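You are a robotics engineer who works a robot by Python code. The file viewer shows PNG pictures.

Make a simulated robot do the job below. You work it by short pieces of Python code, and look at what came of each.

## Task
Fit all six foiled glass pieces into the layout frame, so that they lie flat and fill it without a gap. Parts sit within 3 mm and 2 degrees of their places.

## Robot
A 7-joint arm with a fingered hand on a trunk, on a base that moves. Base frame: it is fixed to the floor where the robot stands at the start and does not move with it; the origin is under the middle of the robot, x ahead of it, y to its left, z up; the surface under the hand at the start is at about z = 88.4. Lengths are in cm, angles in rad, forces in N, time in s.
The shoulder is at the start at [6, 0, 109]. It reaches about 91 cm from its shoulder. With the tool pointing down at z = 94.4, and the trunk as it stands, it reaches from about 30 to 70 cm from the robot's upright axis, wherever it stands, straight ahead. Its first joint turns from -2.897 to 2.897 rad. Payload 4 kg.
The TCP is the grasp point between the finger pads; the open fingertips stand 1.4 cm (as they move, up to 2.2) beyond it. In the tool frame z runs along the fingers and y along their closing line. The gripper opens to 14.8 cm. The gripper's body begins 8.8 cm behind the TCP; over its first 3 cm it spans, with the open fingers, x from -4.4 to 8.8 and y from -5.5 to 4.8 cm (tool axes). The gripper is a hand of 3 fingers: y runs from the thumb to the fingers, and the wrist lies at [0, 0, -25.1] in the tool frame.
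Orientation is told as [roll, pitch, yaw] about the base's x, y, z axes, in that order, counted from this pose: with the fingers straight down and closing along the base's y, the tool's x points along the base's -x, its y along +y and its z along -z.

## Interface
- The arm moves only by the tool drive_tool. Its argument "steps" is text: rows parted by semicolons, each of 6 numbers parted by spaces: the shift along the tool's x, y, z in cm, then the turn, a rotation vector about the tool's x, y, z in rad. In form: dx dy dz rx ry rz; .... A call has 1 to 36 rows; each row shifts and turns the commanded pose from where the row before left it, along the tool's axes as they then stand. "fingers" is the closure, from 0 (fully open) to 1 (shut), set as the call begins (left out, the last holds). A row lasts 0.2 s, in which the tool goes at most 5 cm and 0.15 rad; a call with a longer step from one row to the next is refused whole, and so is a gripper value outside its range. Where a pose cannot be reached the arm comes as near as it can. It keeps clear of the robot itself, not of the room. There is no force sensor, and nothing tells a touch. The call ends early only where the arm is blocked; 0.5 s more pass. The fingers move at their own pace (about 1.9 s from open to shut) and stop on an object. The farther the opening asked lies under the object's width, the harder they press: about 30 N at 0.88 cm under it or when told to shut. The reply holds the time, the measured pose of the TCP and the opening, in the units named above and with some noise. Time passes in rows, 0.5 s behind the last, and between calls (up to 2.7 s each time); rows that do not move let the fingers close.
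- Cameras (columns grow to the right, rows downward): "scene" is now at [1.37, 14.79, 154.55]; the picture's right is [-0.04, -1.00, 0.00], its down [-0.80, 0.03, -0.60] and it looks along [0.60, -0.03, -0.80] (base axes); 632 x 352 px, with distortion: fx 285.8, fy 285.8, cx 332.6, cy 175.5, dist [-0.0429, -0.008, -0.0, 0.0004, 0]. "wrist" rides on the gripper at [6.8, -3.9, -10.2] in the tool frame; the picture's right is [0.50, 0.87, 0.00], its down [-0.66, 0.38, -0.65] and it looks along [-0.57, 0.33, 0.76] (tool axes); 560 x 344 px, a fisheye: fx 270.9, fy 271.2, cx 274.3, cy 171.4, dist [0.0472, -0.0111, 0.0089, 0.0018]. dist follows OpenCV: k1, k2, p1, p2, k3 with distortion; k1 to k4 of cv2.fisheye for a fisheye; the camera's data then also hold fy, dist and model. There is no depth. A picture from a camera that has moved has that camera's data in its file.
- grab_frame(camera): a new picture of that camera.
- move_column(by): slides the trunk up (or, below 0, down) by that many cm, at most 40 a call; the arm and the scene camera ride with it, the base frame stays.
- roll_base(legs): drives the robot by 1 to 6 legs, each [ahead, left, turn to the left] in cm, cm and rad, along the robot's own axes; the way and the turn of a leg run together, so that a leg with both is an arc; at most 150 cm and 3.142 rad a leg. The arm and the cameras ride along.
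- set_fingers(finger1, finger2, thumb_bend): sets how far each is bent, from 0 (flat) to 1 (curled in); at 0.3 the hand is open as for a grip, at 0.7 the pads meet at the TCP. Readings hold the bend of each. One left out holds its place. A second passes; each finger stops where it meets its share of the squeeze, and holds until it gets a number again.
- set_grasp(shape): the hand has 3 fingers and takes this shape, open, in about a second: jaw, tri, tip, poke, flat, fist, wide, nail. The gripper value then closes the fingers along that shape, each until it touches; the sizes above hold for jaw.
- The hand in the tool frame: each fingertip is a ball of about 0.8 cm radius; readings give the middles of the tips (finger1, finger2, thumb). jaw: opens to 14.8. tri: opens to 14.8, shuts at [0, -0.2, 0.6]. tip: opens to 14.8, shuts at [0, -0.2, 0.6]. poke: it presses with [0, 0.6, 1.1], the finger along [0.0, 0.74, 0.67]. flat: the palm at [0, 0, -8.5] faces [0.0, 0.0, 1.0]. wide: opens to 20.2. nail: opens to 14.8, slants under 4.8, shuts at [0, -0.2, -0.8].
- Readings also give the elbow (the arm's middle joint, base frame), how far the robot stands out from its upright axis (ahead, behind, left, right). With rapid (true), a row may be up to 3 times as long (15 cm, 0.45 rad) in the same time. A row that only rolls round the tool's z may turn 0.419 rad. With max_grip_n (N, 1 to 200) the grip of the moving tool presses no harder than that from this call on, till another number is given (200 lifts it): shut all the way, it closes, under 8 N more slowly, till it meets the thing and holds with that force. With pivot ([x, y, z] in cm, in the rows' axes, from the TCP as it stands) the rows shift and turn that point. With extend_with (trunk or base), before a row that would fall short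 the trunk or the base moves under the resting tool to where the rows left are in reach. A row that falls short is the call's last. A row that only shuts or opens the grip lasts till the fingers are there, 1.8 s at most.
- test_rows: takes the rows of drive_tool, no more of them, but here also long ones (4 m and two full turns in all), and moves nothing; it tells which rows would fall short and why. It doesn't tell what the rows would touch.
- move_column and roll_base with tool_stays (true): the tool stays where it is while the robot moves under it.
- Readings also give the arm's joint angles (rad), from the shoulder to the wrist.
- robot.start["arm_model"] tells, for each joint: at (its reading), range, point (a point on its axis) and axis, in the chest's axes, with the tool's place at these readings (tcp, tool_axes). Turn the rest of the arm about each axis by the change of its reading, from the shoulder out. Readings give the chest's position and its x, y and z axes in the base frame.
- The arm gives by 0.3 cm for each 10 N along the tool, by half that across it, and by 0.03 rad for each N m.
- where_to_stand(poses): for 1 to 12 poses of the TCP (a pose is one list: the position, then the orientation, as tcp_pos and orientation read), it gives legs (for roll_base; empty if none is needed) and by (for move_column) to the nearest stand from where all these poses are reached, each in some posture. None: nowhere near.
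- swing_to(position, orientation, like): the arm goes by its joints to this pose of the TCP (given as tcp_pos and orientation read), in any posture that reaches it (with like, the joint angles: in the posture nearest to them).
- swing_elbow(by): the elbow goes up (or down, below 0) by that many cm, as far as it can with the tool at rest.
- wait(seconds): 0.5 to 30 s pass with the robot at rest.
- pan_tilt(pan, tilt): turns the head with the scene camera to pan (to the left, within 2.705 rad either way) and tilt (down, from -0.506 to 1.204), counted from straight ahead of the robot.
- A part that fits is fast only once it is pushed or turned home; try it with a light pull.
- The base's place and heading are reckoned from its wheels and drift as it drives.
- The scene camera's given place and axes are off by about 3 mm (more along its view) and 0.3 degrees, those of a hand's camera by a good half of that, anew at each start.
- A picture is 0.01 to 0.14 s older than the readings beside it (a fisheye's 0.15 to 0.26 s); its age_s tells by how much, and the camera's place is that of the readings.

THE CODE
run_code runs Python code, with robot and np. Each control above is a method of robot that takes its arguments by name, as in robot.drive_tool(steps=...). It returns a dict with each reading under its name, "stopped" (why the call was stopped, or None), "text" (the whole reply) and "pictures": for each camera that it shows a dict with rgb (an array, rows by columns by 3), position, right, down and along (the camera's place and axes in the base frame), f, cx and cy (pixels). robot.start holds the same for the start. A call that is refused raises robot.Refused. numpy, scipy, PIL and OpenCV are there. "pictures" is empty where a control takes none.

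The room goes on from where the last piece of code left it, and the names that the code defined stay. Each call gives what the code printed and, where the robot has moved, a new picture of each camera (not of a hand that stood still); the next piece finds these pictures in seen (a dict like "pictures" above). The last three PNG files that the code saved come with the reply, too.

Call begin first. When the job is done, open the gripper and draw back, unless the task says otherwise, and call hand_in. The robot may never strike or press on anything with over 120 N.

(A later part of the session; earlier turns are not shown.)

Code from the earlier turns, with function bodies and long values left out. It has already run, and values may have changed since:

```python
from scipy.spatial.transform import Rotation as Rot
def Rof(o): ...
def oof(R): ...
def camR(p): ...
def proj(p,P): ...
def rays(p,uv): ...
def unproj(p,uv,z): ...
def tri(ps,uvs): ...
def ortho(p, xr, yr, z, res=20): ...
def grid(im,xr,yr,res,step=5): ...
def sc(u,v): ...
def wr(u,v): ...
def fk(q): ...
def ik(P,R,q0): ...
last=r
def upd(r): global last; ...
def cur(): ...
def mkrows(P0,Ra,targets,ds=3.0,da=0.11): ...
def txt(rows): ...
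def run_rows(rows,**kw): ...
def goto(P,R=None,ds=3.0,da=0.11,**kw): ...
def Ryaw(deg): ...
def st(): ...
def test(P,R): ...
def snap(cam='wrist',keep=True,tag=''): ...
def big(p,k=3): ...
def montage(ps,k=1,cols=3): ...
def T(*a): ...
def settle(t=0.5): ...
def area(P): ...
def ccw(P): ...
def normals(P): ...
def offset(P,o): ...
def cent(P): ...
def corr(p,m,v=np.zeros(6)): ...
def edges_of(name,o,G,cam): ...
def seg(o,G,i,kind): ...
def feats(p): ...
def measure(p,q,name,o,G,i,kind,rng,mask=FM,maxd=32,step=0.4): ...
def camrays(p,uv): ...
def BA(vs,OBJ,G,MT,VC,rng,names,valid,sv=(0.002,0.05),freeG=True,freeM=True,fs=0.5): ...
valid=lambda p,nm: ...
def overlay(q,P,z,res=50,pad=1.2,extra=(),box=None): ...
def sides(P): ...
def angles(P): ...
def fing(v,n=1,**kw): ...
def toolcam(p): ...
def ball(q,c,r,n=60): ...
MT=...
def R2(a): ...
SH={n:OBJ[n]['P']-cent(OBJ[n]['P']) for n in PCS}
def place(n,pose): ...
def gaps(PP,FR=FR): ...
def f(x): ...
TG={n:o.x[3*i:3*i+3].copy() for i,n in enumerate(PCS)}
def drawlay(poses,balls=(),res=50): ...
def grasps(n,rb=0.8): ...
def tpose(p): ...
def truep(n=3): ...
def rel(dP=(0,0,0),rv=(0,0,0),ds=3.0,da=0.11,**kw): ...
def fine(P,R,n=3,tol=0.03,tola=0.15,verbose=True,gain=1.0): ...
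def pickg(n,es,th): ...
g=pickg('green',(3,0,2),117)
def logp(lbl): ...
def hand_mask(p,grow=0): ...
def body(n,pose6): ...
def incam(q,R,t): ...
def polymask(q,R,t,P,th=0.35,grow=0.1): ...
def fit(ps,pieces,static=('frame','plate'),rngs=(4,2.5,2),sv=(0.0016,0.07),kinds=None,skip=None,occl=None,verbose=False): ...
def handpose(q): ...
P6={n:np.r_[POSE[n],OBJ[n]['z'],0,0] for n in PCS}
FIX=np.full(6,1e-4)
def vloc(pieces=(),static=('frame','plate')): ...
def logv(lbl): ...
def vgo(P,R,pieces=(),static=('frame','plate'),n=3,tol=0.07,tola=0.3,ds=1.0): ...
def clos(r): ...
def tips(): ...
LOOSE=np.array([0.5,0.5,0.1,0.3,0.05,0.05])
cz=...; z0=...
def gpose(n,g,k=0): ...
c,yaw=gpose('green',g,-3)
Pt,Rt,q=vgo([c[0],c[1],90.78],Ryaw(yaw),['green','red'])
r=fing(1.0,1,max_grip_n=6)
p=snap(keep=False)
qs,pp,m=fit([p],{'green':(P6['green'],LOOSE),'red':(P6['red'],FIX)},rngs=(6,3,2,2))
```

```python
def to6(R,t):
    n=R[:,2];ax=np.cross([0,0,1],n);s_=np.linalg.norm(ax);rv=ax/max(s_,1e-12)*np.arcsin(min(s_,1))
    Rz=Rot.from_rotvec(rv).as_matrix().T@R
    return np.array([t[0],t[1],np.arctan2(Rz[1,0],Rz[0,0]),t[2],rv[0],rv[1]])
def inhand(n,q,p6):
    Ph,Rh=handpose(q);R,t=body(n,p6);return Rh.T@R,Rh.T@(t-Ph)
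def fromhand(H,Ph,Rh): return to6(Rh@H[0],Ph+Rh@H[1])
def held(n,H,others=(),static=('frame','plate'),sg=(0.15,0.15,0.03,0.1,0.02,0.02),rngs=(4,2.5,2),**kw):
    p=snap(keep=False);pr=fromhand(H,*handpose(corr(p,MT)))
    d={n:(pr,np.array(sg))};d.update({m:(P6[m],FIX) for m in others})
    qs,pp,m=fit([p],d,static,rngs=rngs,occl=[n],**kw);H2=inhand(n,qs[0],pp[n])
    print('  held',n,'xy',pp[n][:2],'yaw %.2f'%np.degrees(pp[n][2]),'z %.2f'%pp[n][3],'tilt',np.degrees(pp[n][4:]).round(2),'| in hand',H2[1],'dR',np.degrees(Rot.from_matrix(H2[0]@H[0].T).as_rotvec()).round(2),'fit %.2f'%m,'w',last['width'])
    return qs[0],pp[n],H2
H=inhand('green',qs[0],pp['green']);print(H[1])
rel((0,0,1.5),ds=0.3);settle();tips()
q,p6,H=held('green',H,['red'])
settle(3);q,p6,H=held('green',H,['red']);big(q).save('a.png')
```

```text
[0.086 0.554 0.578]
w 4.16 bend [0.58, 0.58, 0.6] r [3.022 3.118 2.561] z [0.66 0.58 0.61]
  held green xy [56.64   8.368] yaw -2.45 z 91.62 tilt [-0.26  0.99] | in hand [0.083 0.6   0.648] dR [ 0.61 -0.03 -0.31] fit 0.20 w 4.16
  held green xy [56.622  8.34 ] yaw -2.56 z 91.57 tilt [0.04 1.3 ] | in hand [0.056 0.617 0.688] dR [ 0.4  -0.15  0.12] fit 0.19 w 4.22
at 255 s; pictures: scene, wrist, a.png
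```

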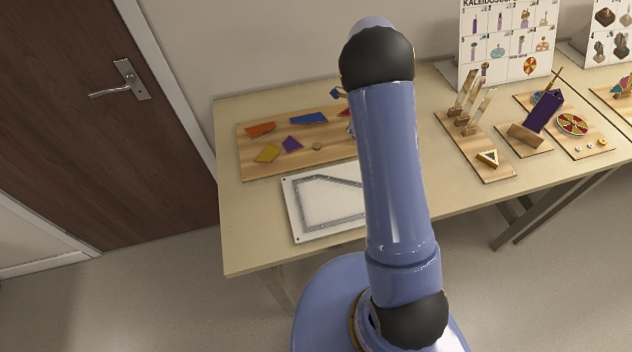

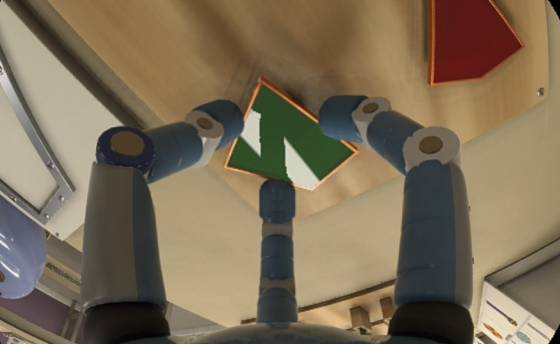

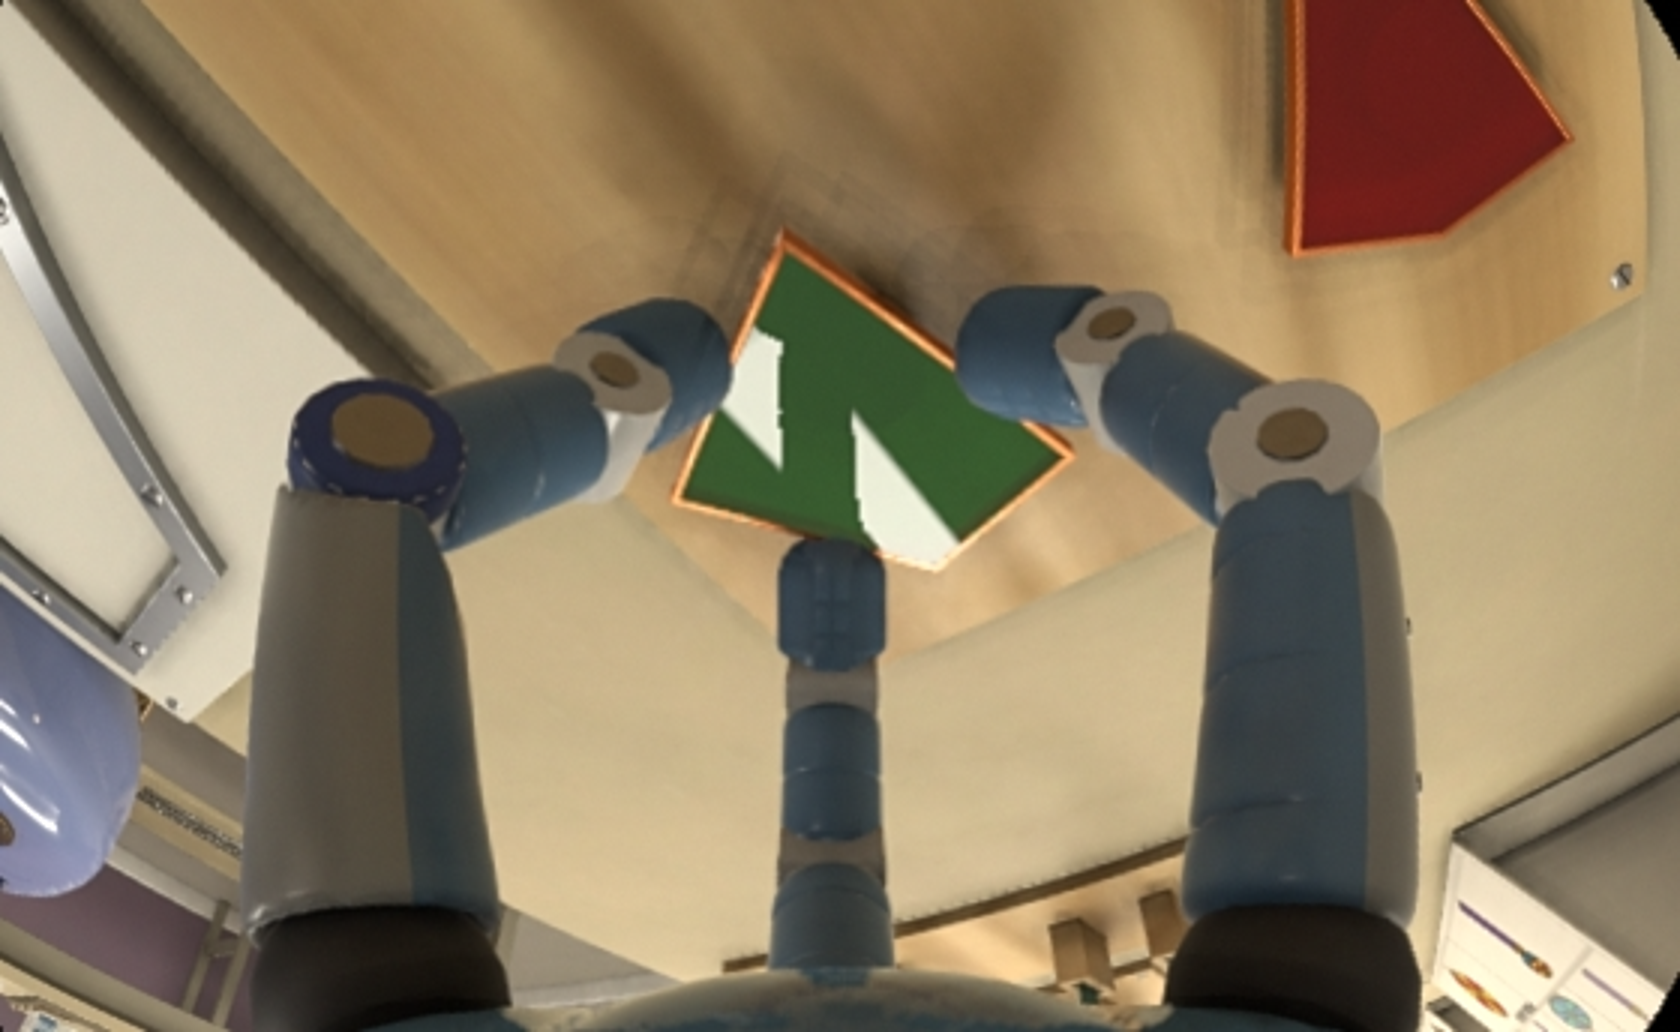

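```python
def hand_for(n,H,pose,ztop,level=True):
    """hand pose that puts the held piece at pose (x,y,yaw), top at ztop"""
    R,t=body(n,np.r_[pose,ztop,0,0])
    Rh=R@H[0].T
    if not level:
        Rh=Ryaw(np.degrees(oof(Rh)[2]))
    return t-Rh@H[1],Rh
def yawdeg(R): 
    y=np.degrees(oof(R)[2]);return y-360 if y>90 else y
def carry(P,R,ds=2.5,da=0.14):
    P0,Ra=cur();y0,y1=yawdeg(Ra),yawdeg(R);P=np.array(P,float);T_=[]
    n=int(abs(y1-y0)//90)+1
    for k in range(1,n): T_.append((P0+(P-P0)*k/n,Ryaw(y0+(y1-y0)*k/n)))
    return run_rows(mkrows(P0,Ra,T_+[(P,R)],ds,da))
rel((0,0,1.2),ds=0.6)
Ph,Rh=hand_for('green',H,TG['green'],92.5,level=False);print(Ph,yawdeg(Rh))
carry(Ph,Rh);settle();st()
q,p6,H=held('green',H,verbose=True);big(q).save('a.png');print(TG['green'])
```

```text
[34.6   28.479 93.188] 7.572883605271038
t 261.2 tcp [34.63, 28.38, 93.29] ori(deg) [-0.23  0.    7.51] w 0.03 q [0.059, 0.101, 0.281, 2.402, -0.052, 0.646, -1.442]
    0 frame 0 fin 12 med -0.64 mad 0.20
    0 frame 1 fin 4 med 0.45 mad 0.01
    0 frame 1 fout 3 med -0.67 mad 0.02
    0 frame 2 fin 8 med -0.99 mad 0.03
    0 frame 2 fout 9 med 0.38 mad 0.04
    0 frame 3 fin 4 med -1.14 mad 0.08
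    0 frame 3 fout 5 med 0.20 mad 0.08
    0 frame 4 fin 5 med -0.60 mad 0.04
    0 frame 4 fout 5 med 0.38 mad 0.04
    0 plate 0 pl 13 med 0.33 mad 0.03
    0 plate 1 pl 8 med -0.31 mad 0.06
    0 plate 2 pl 5 med 0.40 mad 0.02
    0 plate 3 pl 3 med -0.05 mad 0.02
  held green xy [34.583 29.051] yaw 160.27 z 92.60 tilt [-0.61 -1.22] | in hand [0.024 0.627 0.686] dR [-0.01 -0.01 -0.01] fit 0.40 w 0.03
[34.463 29.083  2.799]
at 262 s; pictures: scene, wrist, a.png
```

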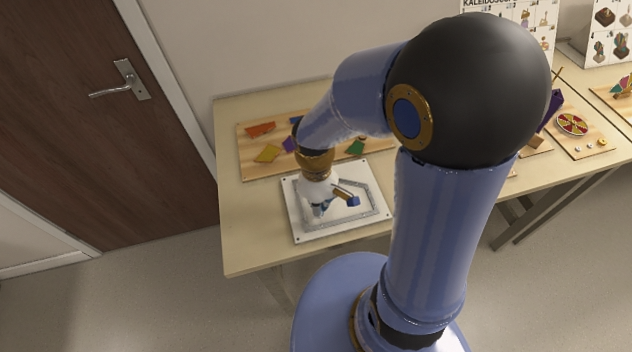

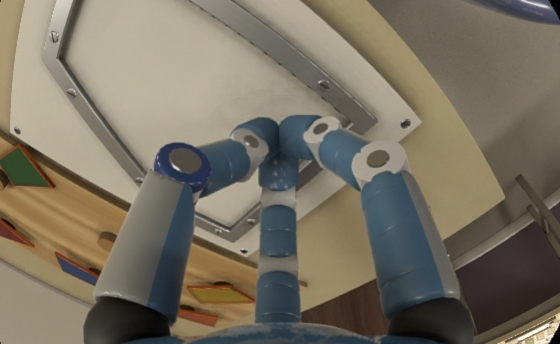

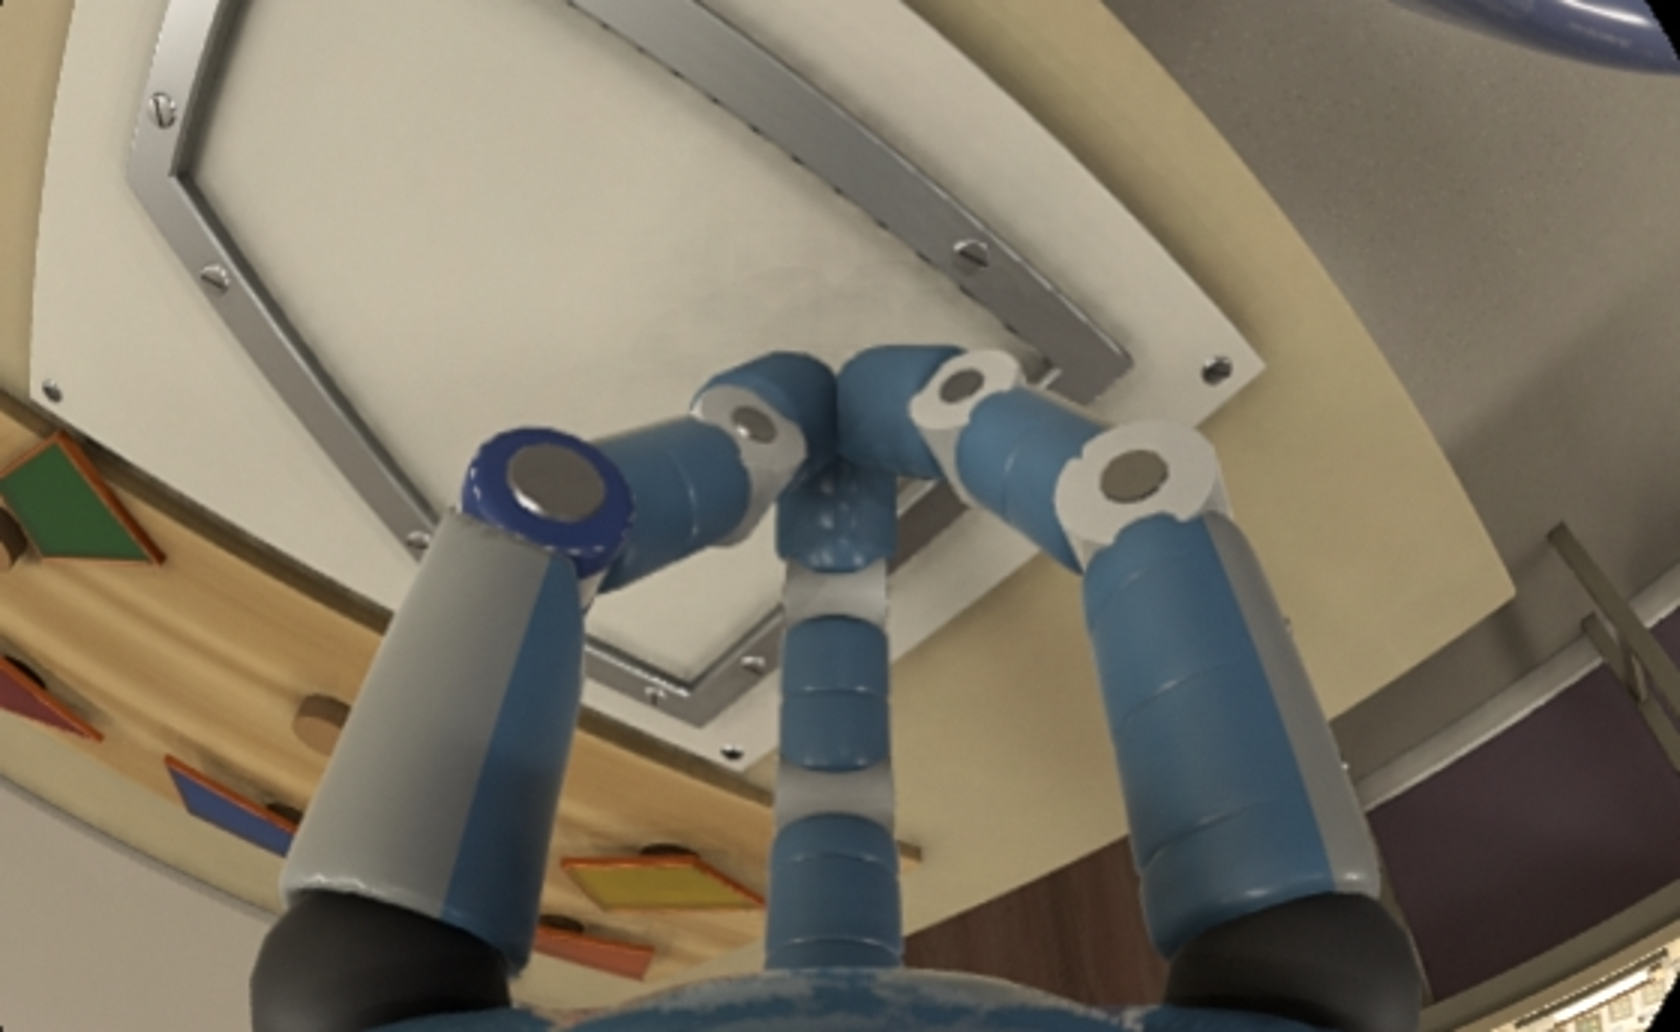

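```python
rel((0,0,2));fing(0.0,2)
ps=[]
for x,y,z,yaw in [(52,12,94.5,-30),(54,12,94.5,-110)]:
    carry([x,y,z],Ryaw(yaw),ds=3);settle(0.7);ps.append(snap(keep=False))
xr=(48,62);yr=(4,20)
montage([grid(ortho(corr(p,MT),xr,yr,89.32,50),xr,yr,50,1) for p in ps],cols=2).save('a.png');big(ps[0]).save('b.png')
```

```text
at 272 s; pictures: scene, wrist, a.png, b.png
```

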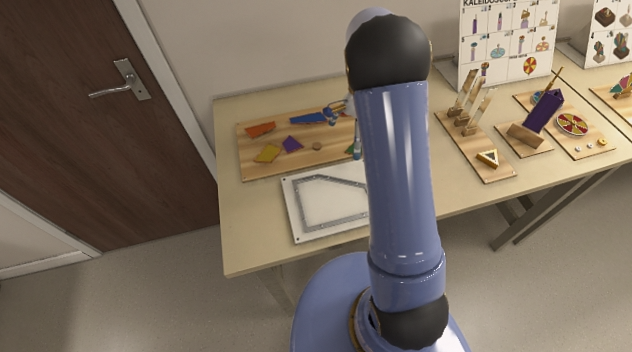

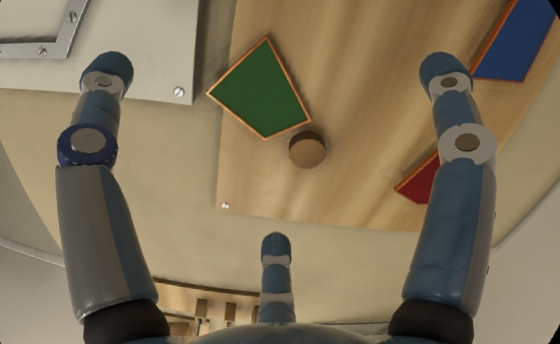

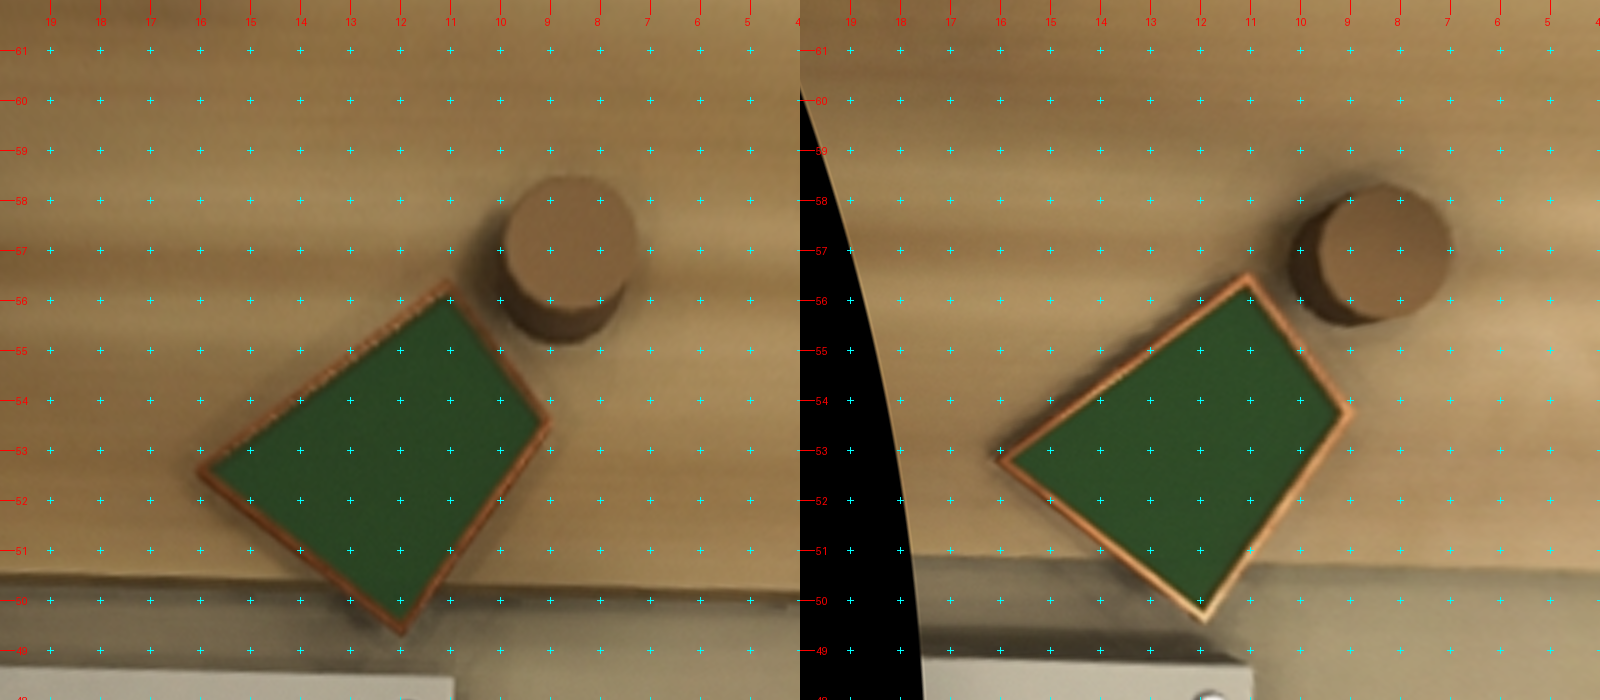

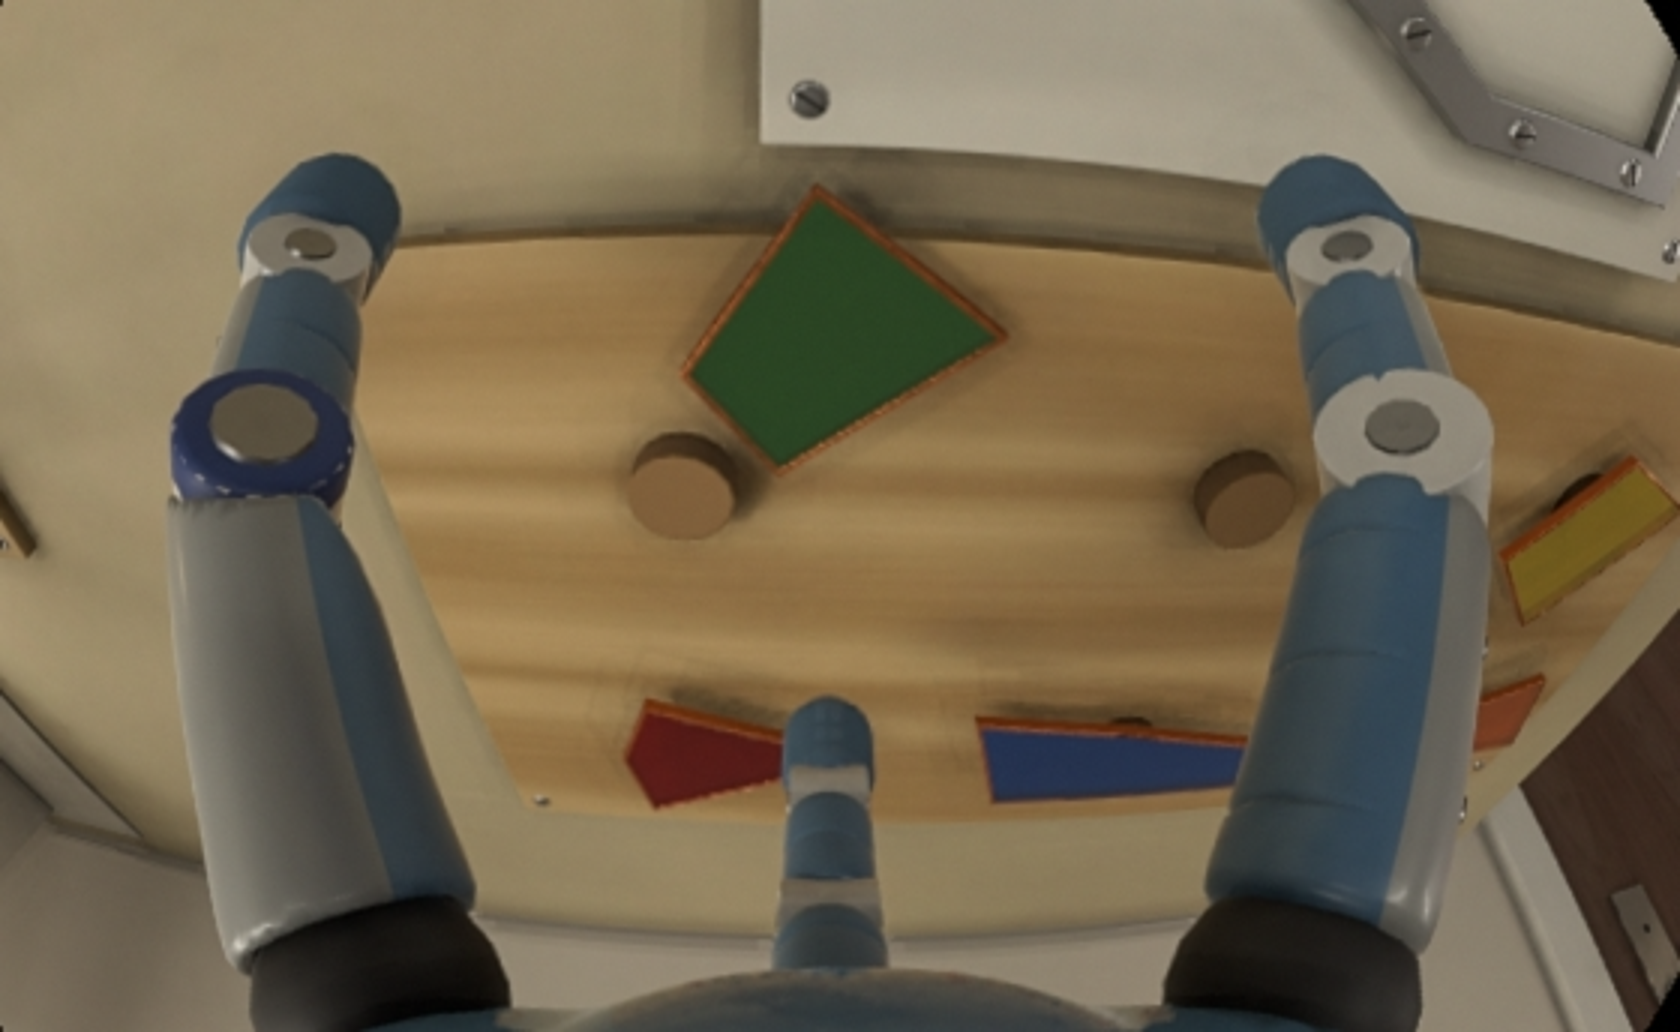

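```python
def from_corners(n,C):
    C=np.array(C,float);A=SH[n]-SH[n].mean(0);B=C-C.mean(0)
    a=np.arctan2((A[:,0]*B[:,1]-A[:,1]*B[:,0]).sum(),(A*B).sum());return np.r_[C.mean(0)-R2(a)@SH[n].mean(0),a]
FLAT=np.array([0.5,0.5,0.1,0.01,0.002,0.002])
P6['green']=np.r_[from_corners('green',[(49.45,11.95),(53.65,9.0),(56.45,11.05),(52.7,16.05)]),89.32,0,0]
qs,pp,m=fit(ps,{'green':(P6['green'],FLAT*[1,1,1,10,10,10]),'blue':(P6['blue'],FIX)},rngs=(5,3,2,2));print(pp['green'],m);P6['green'][:3]=pp['green'][:3]
fing(clos(1.9),3);settle();tips()
c=P6['green'][:2]
Pt,Rt,q=vgo([c[0],c[1],91.3],Ryaw(-110),['green','blue','red'],n=2,tol=0.1)
cz=0;z0=Pt[2];rel((0,0,-0.375),ds=0.2);cz=-0.375
for i in range(6):
    settle();Pt,Rt,q,m=vloc(['green','blue','red']);print('cmd %.2f'%(z0+cz),'vis',Pt,'read',last['tcp_pos'][2],end=' ');tips()
    if Pt[2]-(z0+cz)>0.13: break
    rel((0,0,-0.125));cz-=0.125
big(q).save('a.png')
```

```text
[52.987 12.16   0.321 89.298  0.002 -0.006] 0.16619873466005877
w 2.22 bend [0.64, 0.64, 0.64] r [1.955 1.832 1.85 ] z [0.65 0.62 0.54]
  err [-0.989  0.227 -3.297] [ 0.143 -0.27   0.113] fit 0.14
  err [ 0.022 -0.001  0.016] [ 0.211 -0.207  0.049] fit 0.22
cmd 90.91 vis [53.009 12.161 90.972] read 90.97 w 2.22 bend [0.64, 0.64, 0.64] r [1.955 1.832 1.85 ] z [0.65 0.62 0.54]
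cmd 90.78 vis [53.012 12.169 90.84 ] read 90.86 w 2.22 bend [0.64, 0.64, 0.64] r [1.955 1.832 1.85 ] z [0.65 0.62 0.54]
cmd 90.66 vis [53.023 12.174 90.735] read 90.69 w 2.22 bend [0.64, 0.64, 0.64] r [1.955 1.832 1.85 ] z [0.65 0.62 0.54]
cmd 90.53 vis [53.043 12.183 90.705] read 90.66 w 2.22 bend [0.64, 0.64, 0.64] r [1.78  1.832 1.85 ] z [0.63 0.62 0.54]
at 282 s; pictures: scene, wrist, a.png
```

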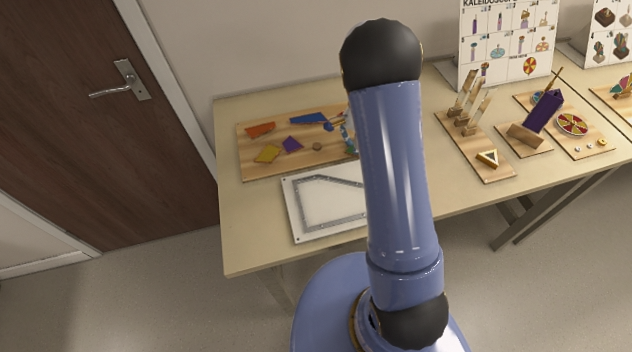

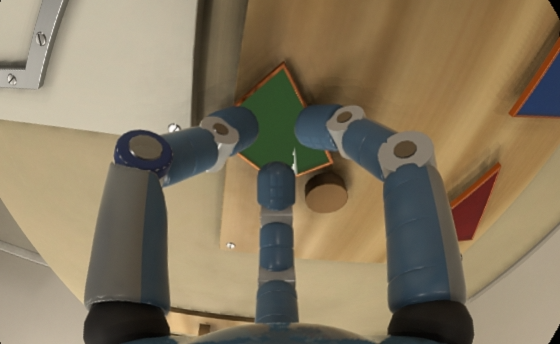

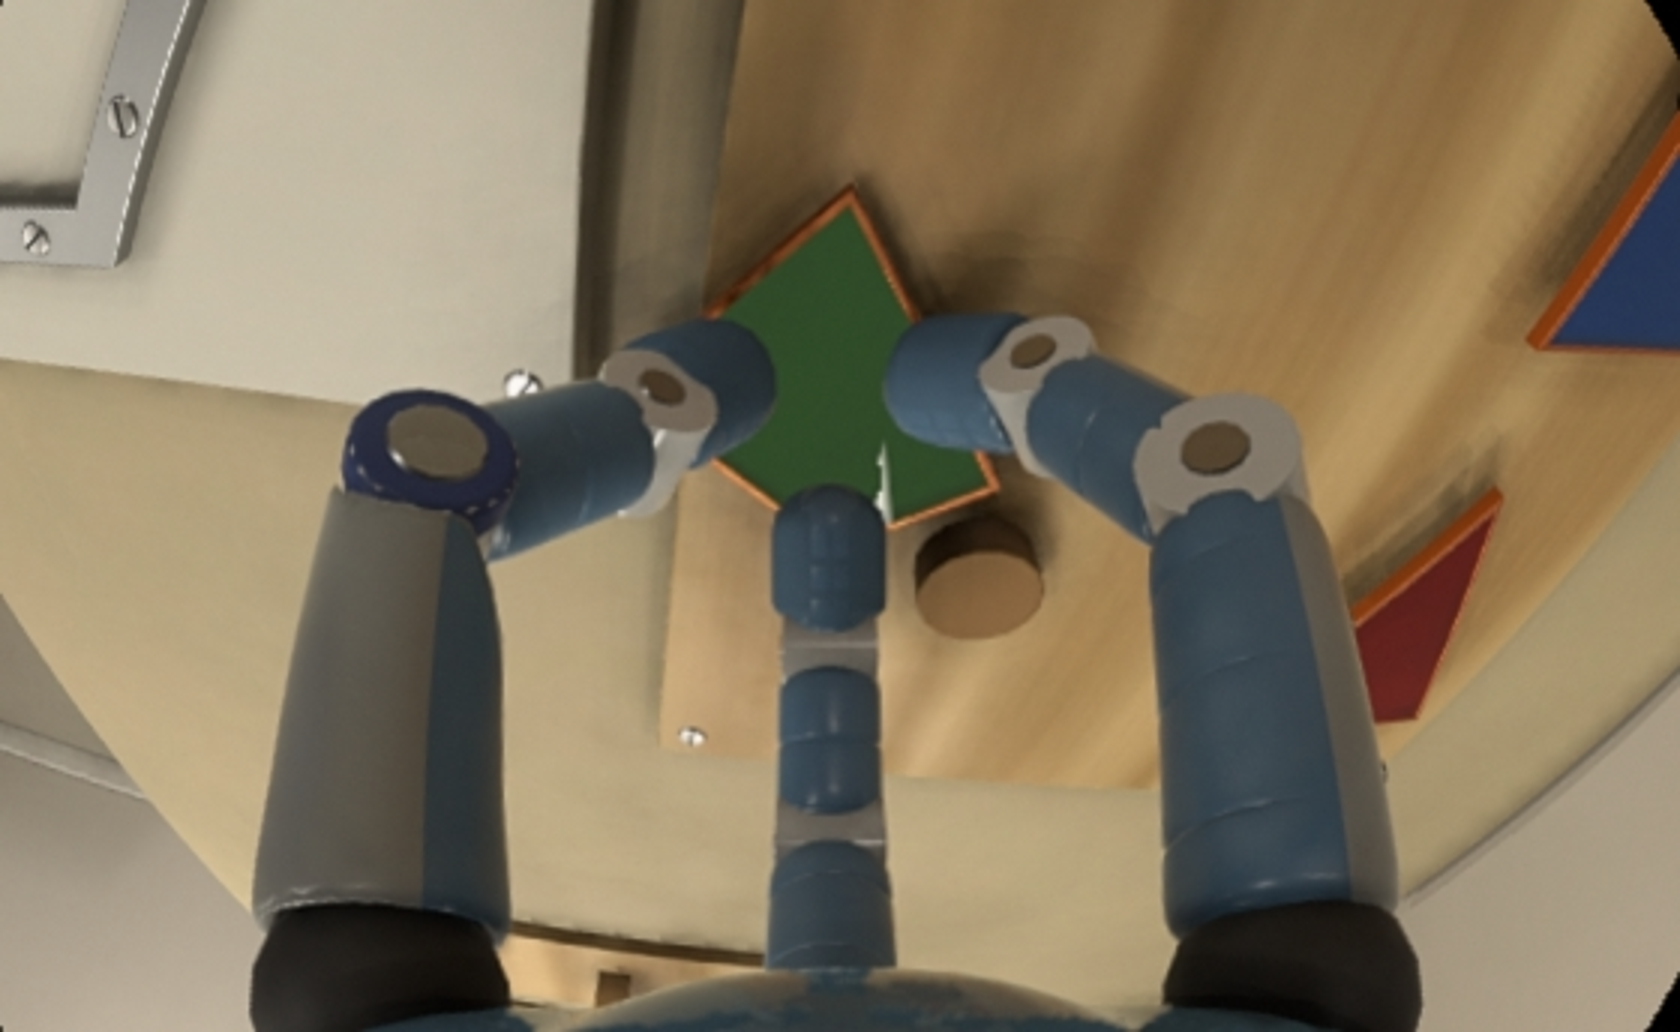

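```python
def look(n,guess,others=(),sg=FLAT,rngs=(5,3,2,2),static=('frame','plate'),**kw):
    p=snap(keep=False);d={n:(guess,sg)};d.update({m:(P6[m],FIX) for m in others})
    qs,pp,m=fit([p],d,static,rngs=rngs,**kw);Ph,Rh=handpose(qs[0])
    print('  look',n,pp[n][:2],'yaw %.2f z %.2f'%(np.degrees(pp[n][2]),pp[n][3]),'tilt',np.degrees(pp[n][4:]).round(1),'| hand',Ph,'%.2f'%yawdeg(Rh),'fit %.2f'%m)
    return qs[0],pp[n]
q,p6=look('green',P6['green'],['blue','red'])
rel((0.5,1.5,0),ds=0.3);settle()
q,p6=look('green',p6+[0.5,1.5,0,0,0,0],['blue','red'],rngs=(8,4,2,2));tips();big(q).save('a.png')
```

```text
look green [52.967 12.183] yaw 18.12 z 89.32 tilt [-0. -0.] | hand [53.034 12.199 90.709] -110.10 fit 0.22
  look green [53.467 13.683] yaw 18.12 z 89.32 tilt [-0. -0.] | hand [53.455 13.617 90.709] -110.06 fit 0.15
w 2.32 bend [0.64, 0.64, 0.63] r [1.914 1.827 1.93 ] z [0.56 0.56 0.48]
at 284 s; pictures: scene, wrist, a.png
```

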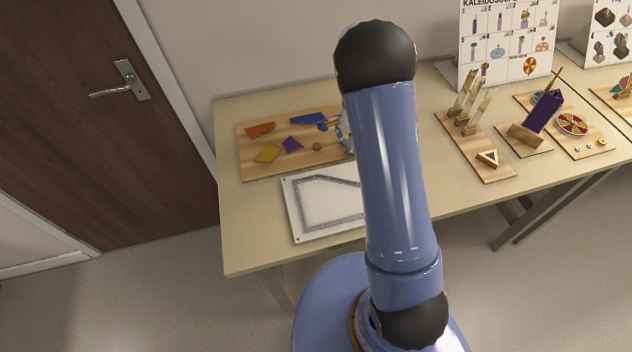

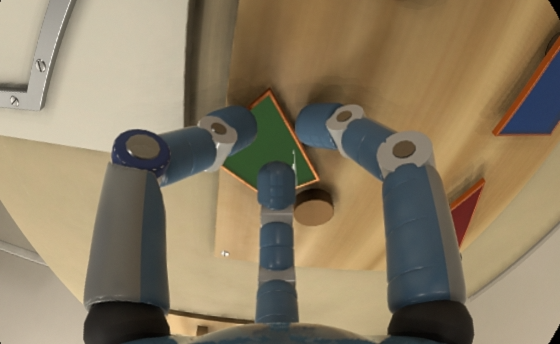

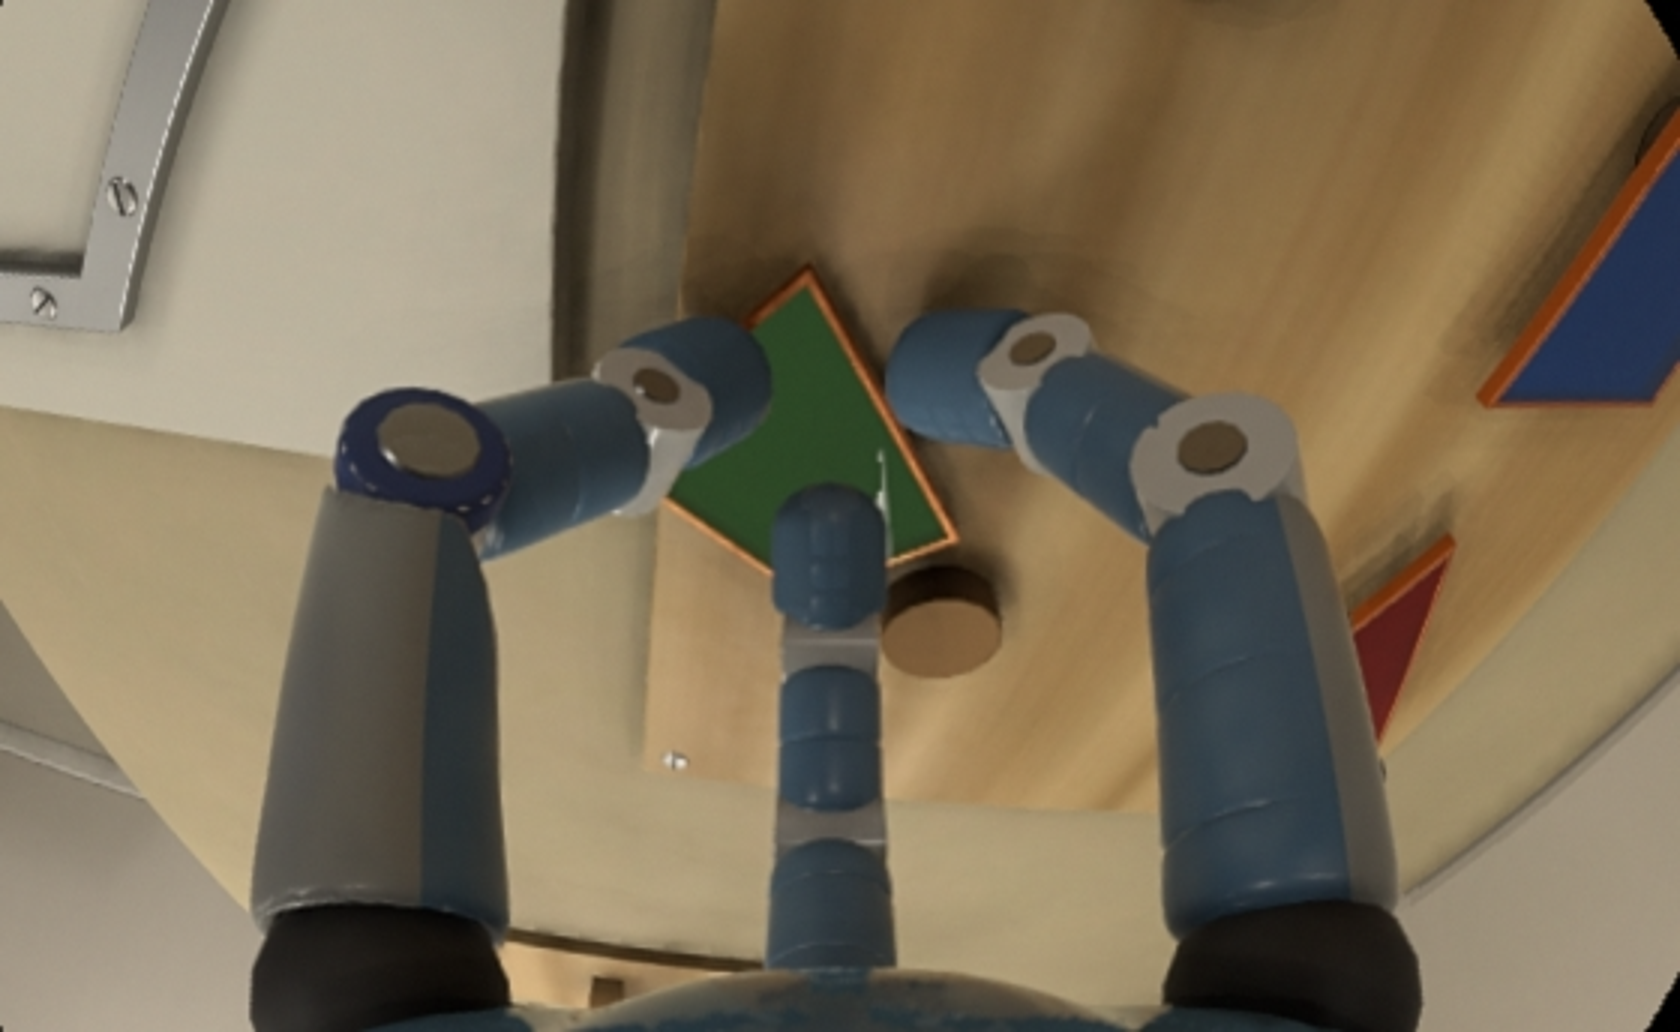

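```python
rel((0,0,1.8),ds=0.6);fing(clos(4.1),3)
c,yaw=gpose('green',g,-3);print(c,yaw)
goto([c[0],c[1],92.3],Ryaw(yaw));settle()
def nobs(q,n): return {(o_[6],o_[2]):len(o_[4]) for o_ in q['obs'] if o_[1]==n}
q,p6=look('green',P6['green'],['blue','red']);print(nobs(q,'green'));P6['green'][:3]=p6[:3]
c,yaw=gpose('green',g,-3)
rel((0,0,90.7-handpose(q)[0][2]),ds=0.5)
Pt,Rt,q=vgo([c[0],c[1],90.44],Ryaw(yaw),['green','red','blue'])
big(q).save('a.png')
fing(1.0,1,max_grip_n=4);tips();settle();tips()
q,p6=look('green',P6['green'],['blue','red'],sg=LOOSE);print(nobs(q,'green'));big(q).save('b.png')
```

```text
[52.789 12.252] -134.58314833941049
  look green [52.984 12.183] yaw 18.32 z 89.32 tilt [ 0. -0.] | hand [52.819 12.297 92.249] -134.82 fit 0.29
{(0, 'in'): 17, (0, 'top'): 8, (1, 'in'): 10, (1, 'top'): 11, (2, 'in'): 19, (2, 'bot'): 19, (3, 'in'): 17, (3, 'bot'): 19}
  err [ 0.    -0.026 -0.272] [-0.125  0.24   0.085] fit 0.28
  err [ 0.003 -0.024 -0.03 ] [-0.083  0.306  0.005] fit 0.33
  err [0.013 0.017 0.043] [-0.224 -0.184  0.028] fit 0.28
w 3.31 bend [0.6, 0.6, 0.62] r [2.596 2.713 2.19 ] z [0.65 0.63 0.67]
w 3.33 bend [0.6, 0.6, 0.62] r [2.596 2.713 2.19 ] z [0.65 0.63 0.67]
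  look green [53.089 12.114] yaw 18.52 z 89.30 tilt [-0.3  0. ] | hand [52.813 12.26  90.485] -134.72 fit 0.28
{(0, 'in'): 6, (1, 'in'): 6, (1, 'top'): 7, (2, 'in'): 10, (2, 'bot'): 11, (3, 'in'): 4, (3, 'bot'): 6}
at 294 s; pictures: scene, wrist, a.png, b.png
```

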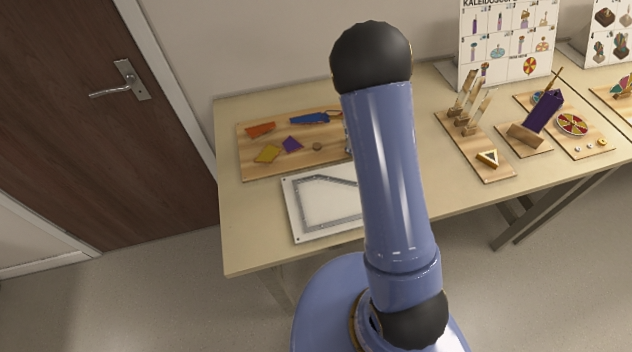

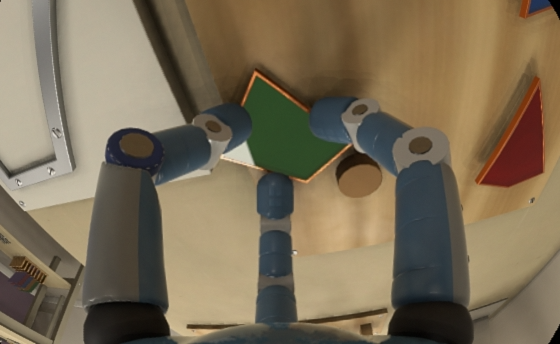

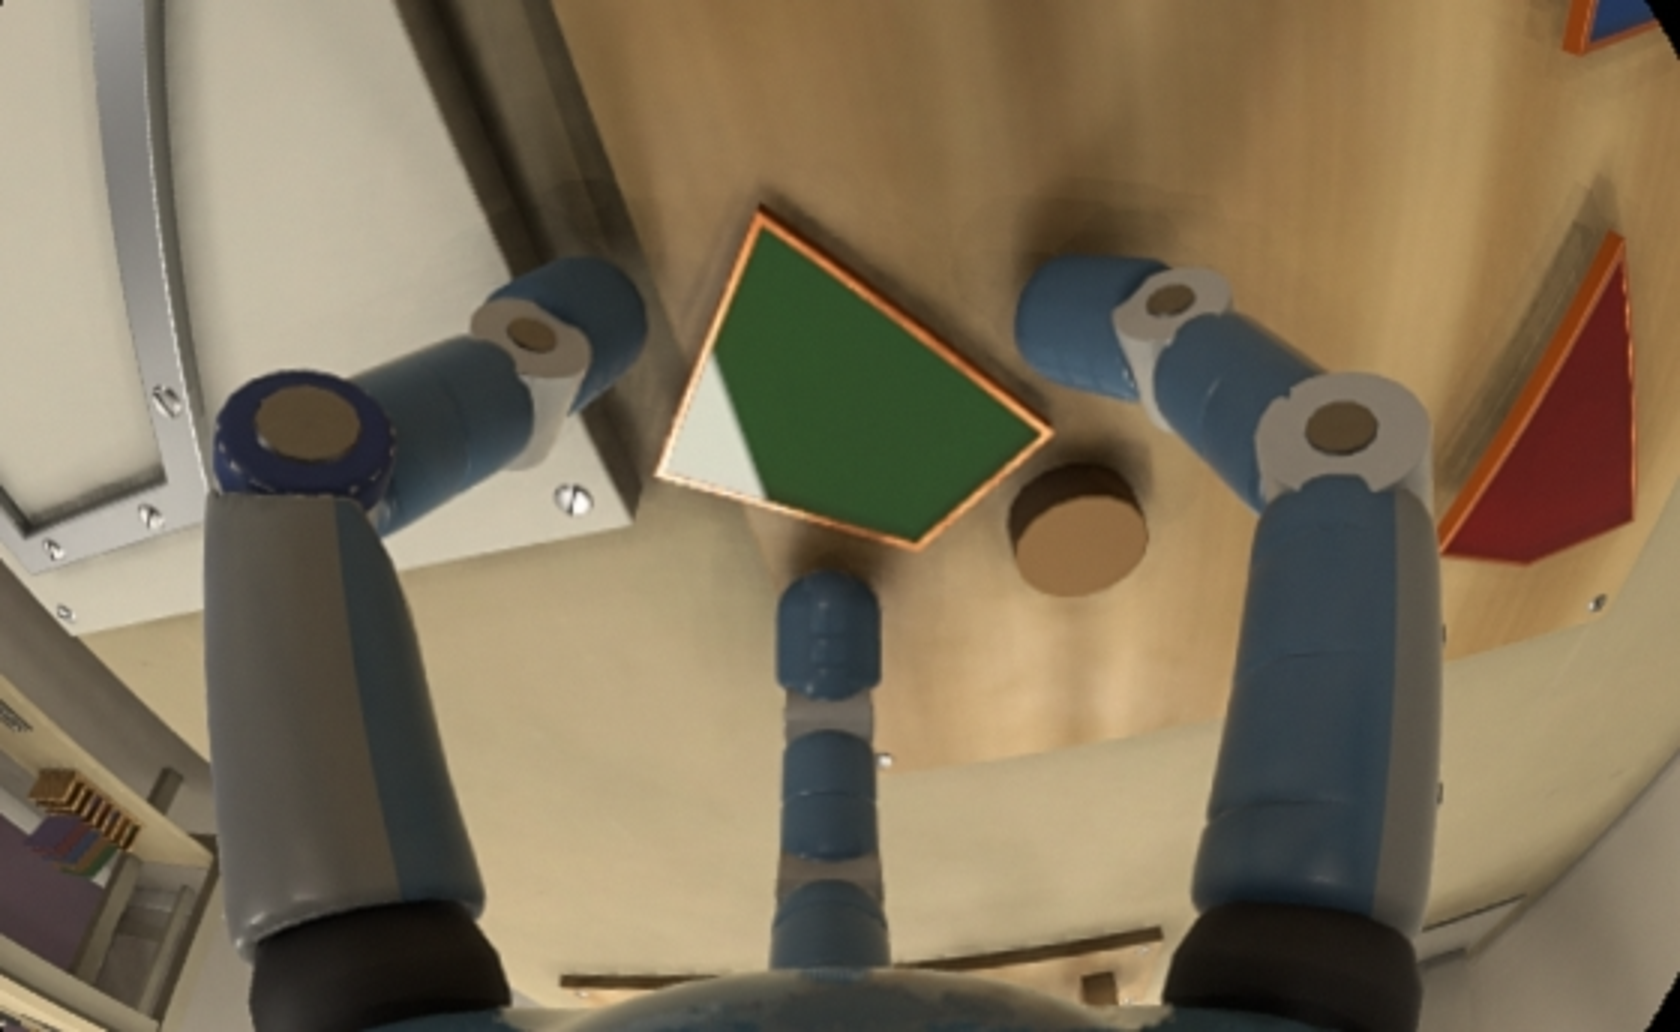

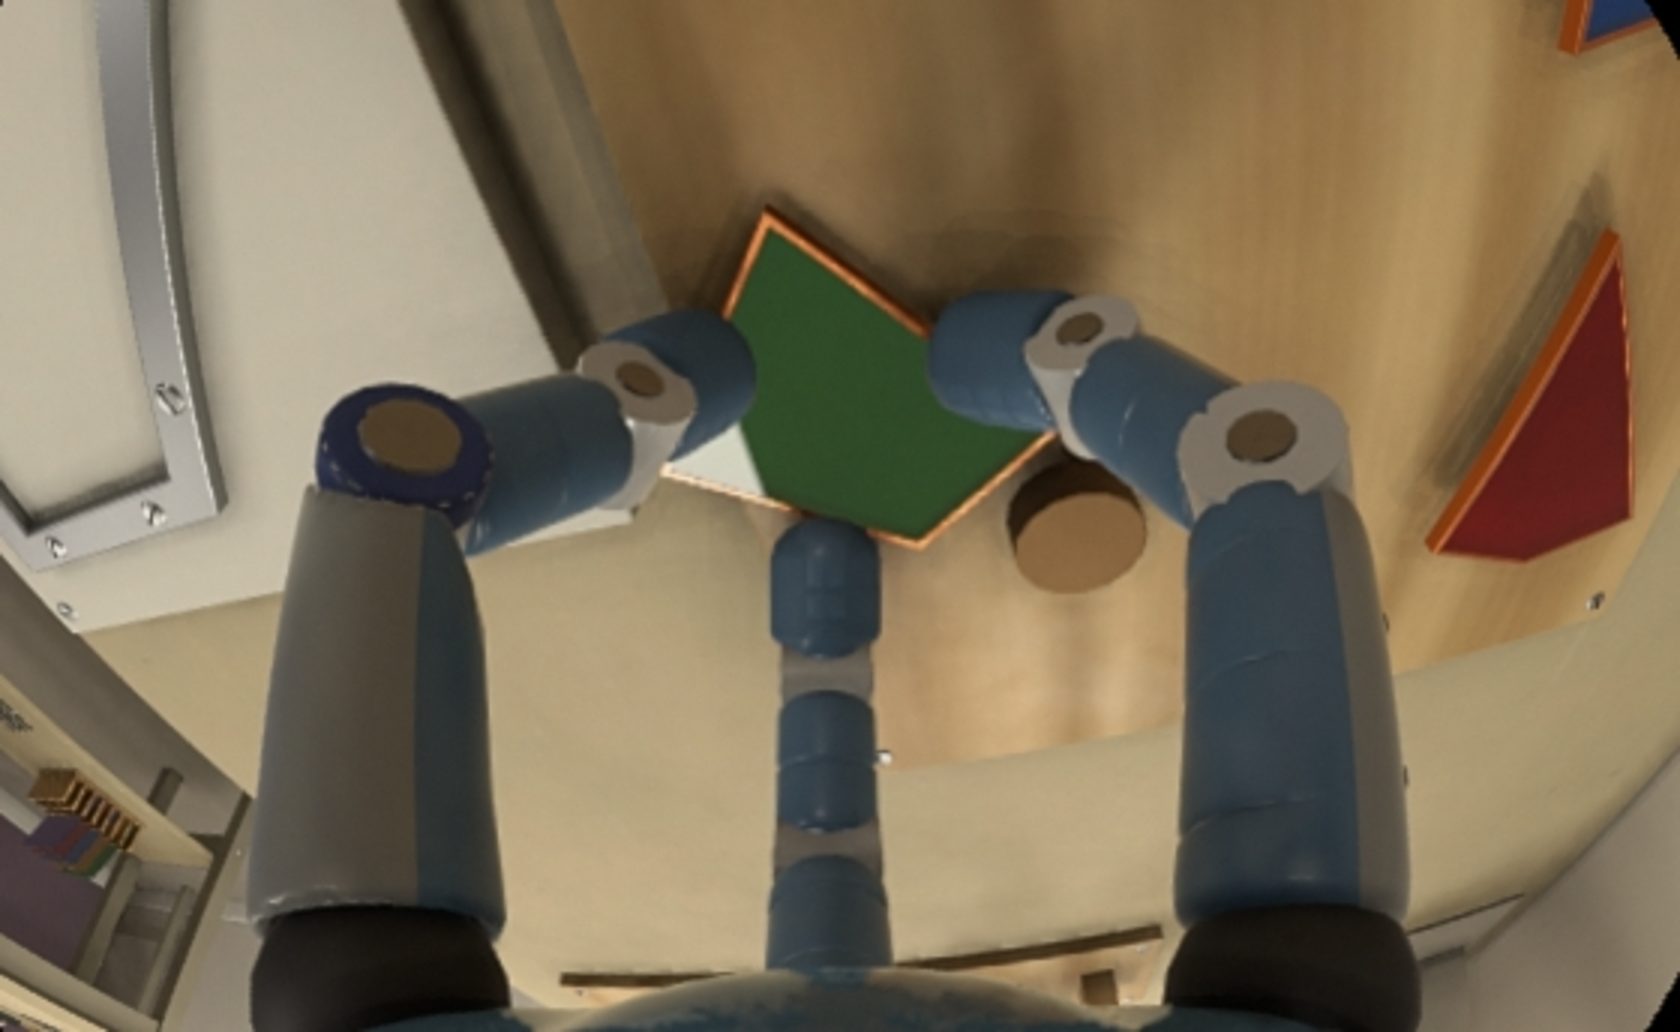

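```python
H=inhand('green',q,p6);print(H[1])
rel((0.3,0.6,0),ds=0.2);settle();tips()
q,p6,H=held('green',H,['blue','red'],rngs=(10,5,3,2),sg=(0.5,0.5,0.1,0.02,0.005,0.005));print(nobs(q,'green'));big(q).save('a.png')
```

```text
[0.091 0.306 1.185]
w 3.34 bend [0.6, 0.6, 0.62] r [2.596 2.713 2.19 ] z [0.65 0.63 0.67]
  held green xy [53.38  12.737] yaw 17.96 z 89.38 tilt [-0.17  0.02] | in hand [0.095 0.287 1.131] dR [0.03 0.03 0.55] fit 0.39 w 3.34
{(0, 'in'): 6, (1, 'in'): 7, (1, 'top'): 7, (2, 'in'): 10, (2, 'bot'): 11, (3, 'in'): 4, (3, 'bot'): 6}
at 296 s; pictures: scene, wrist, a.png
```

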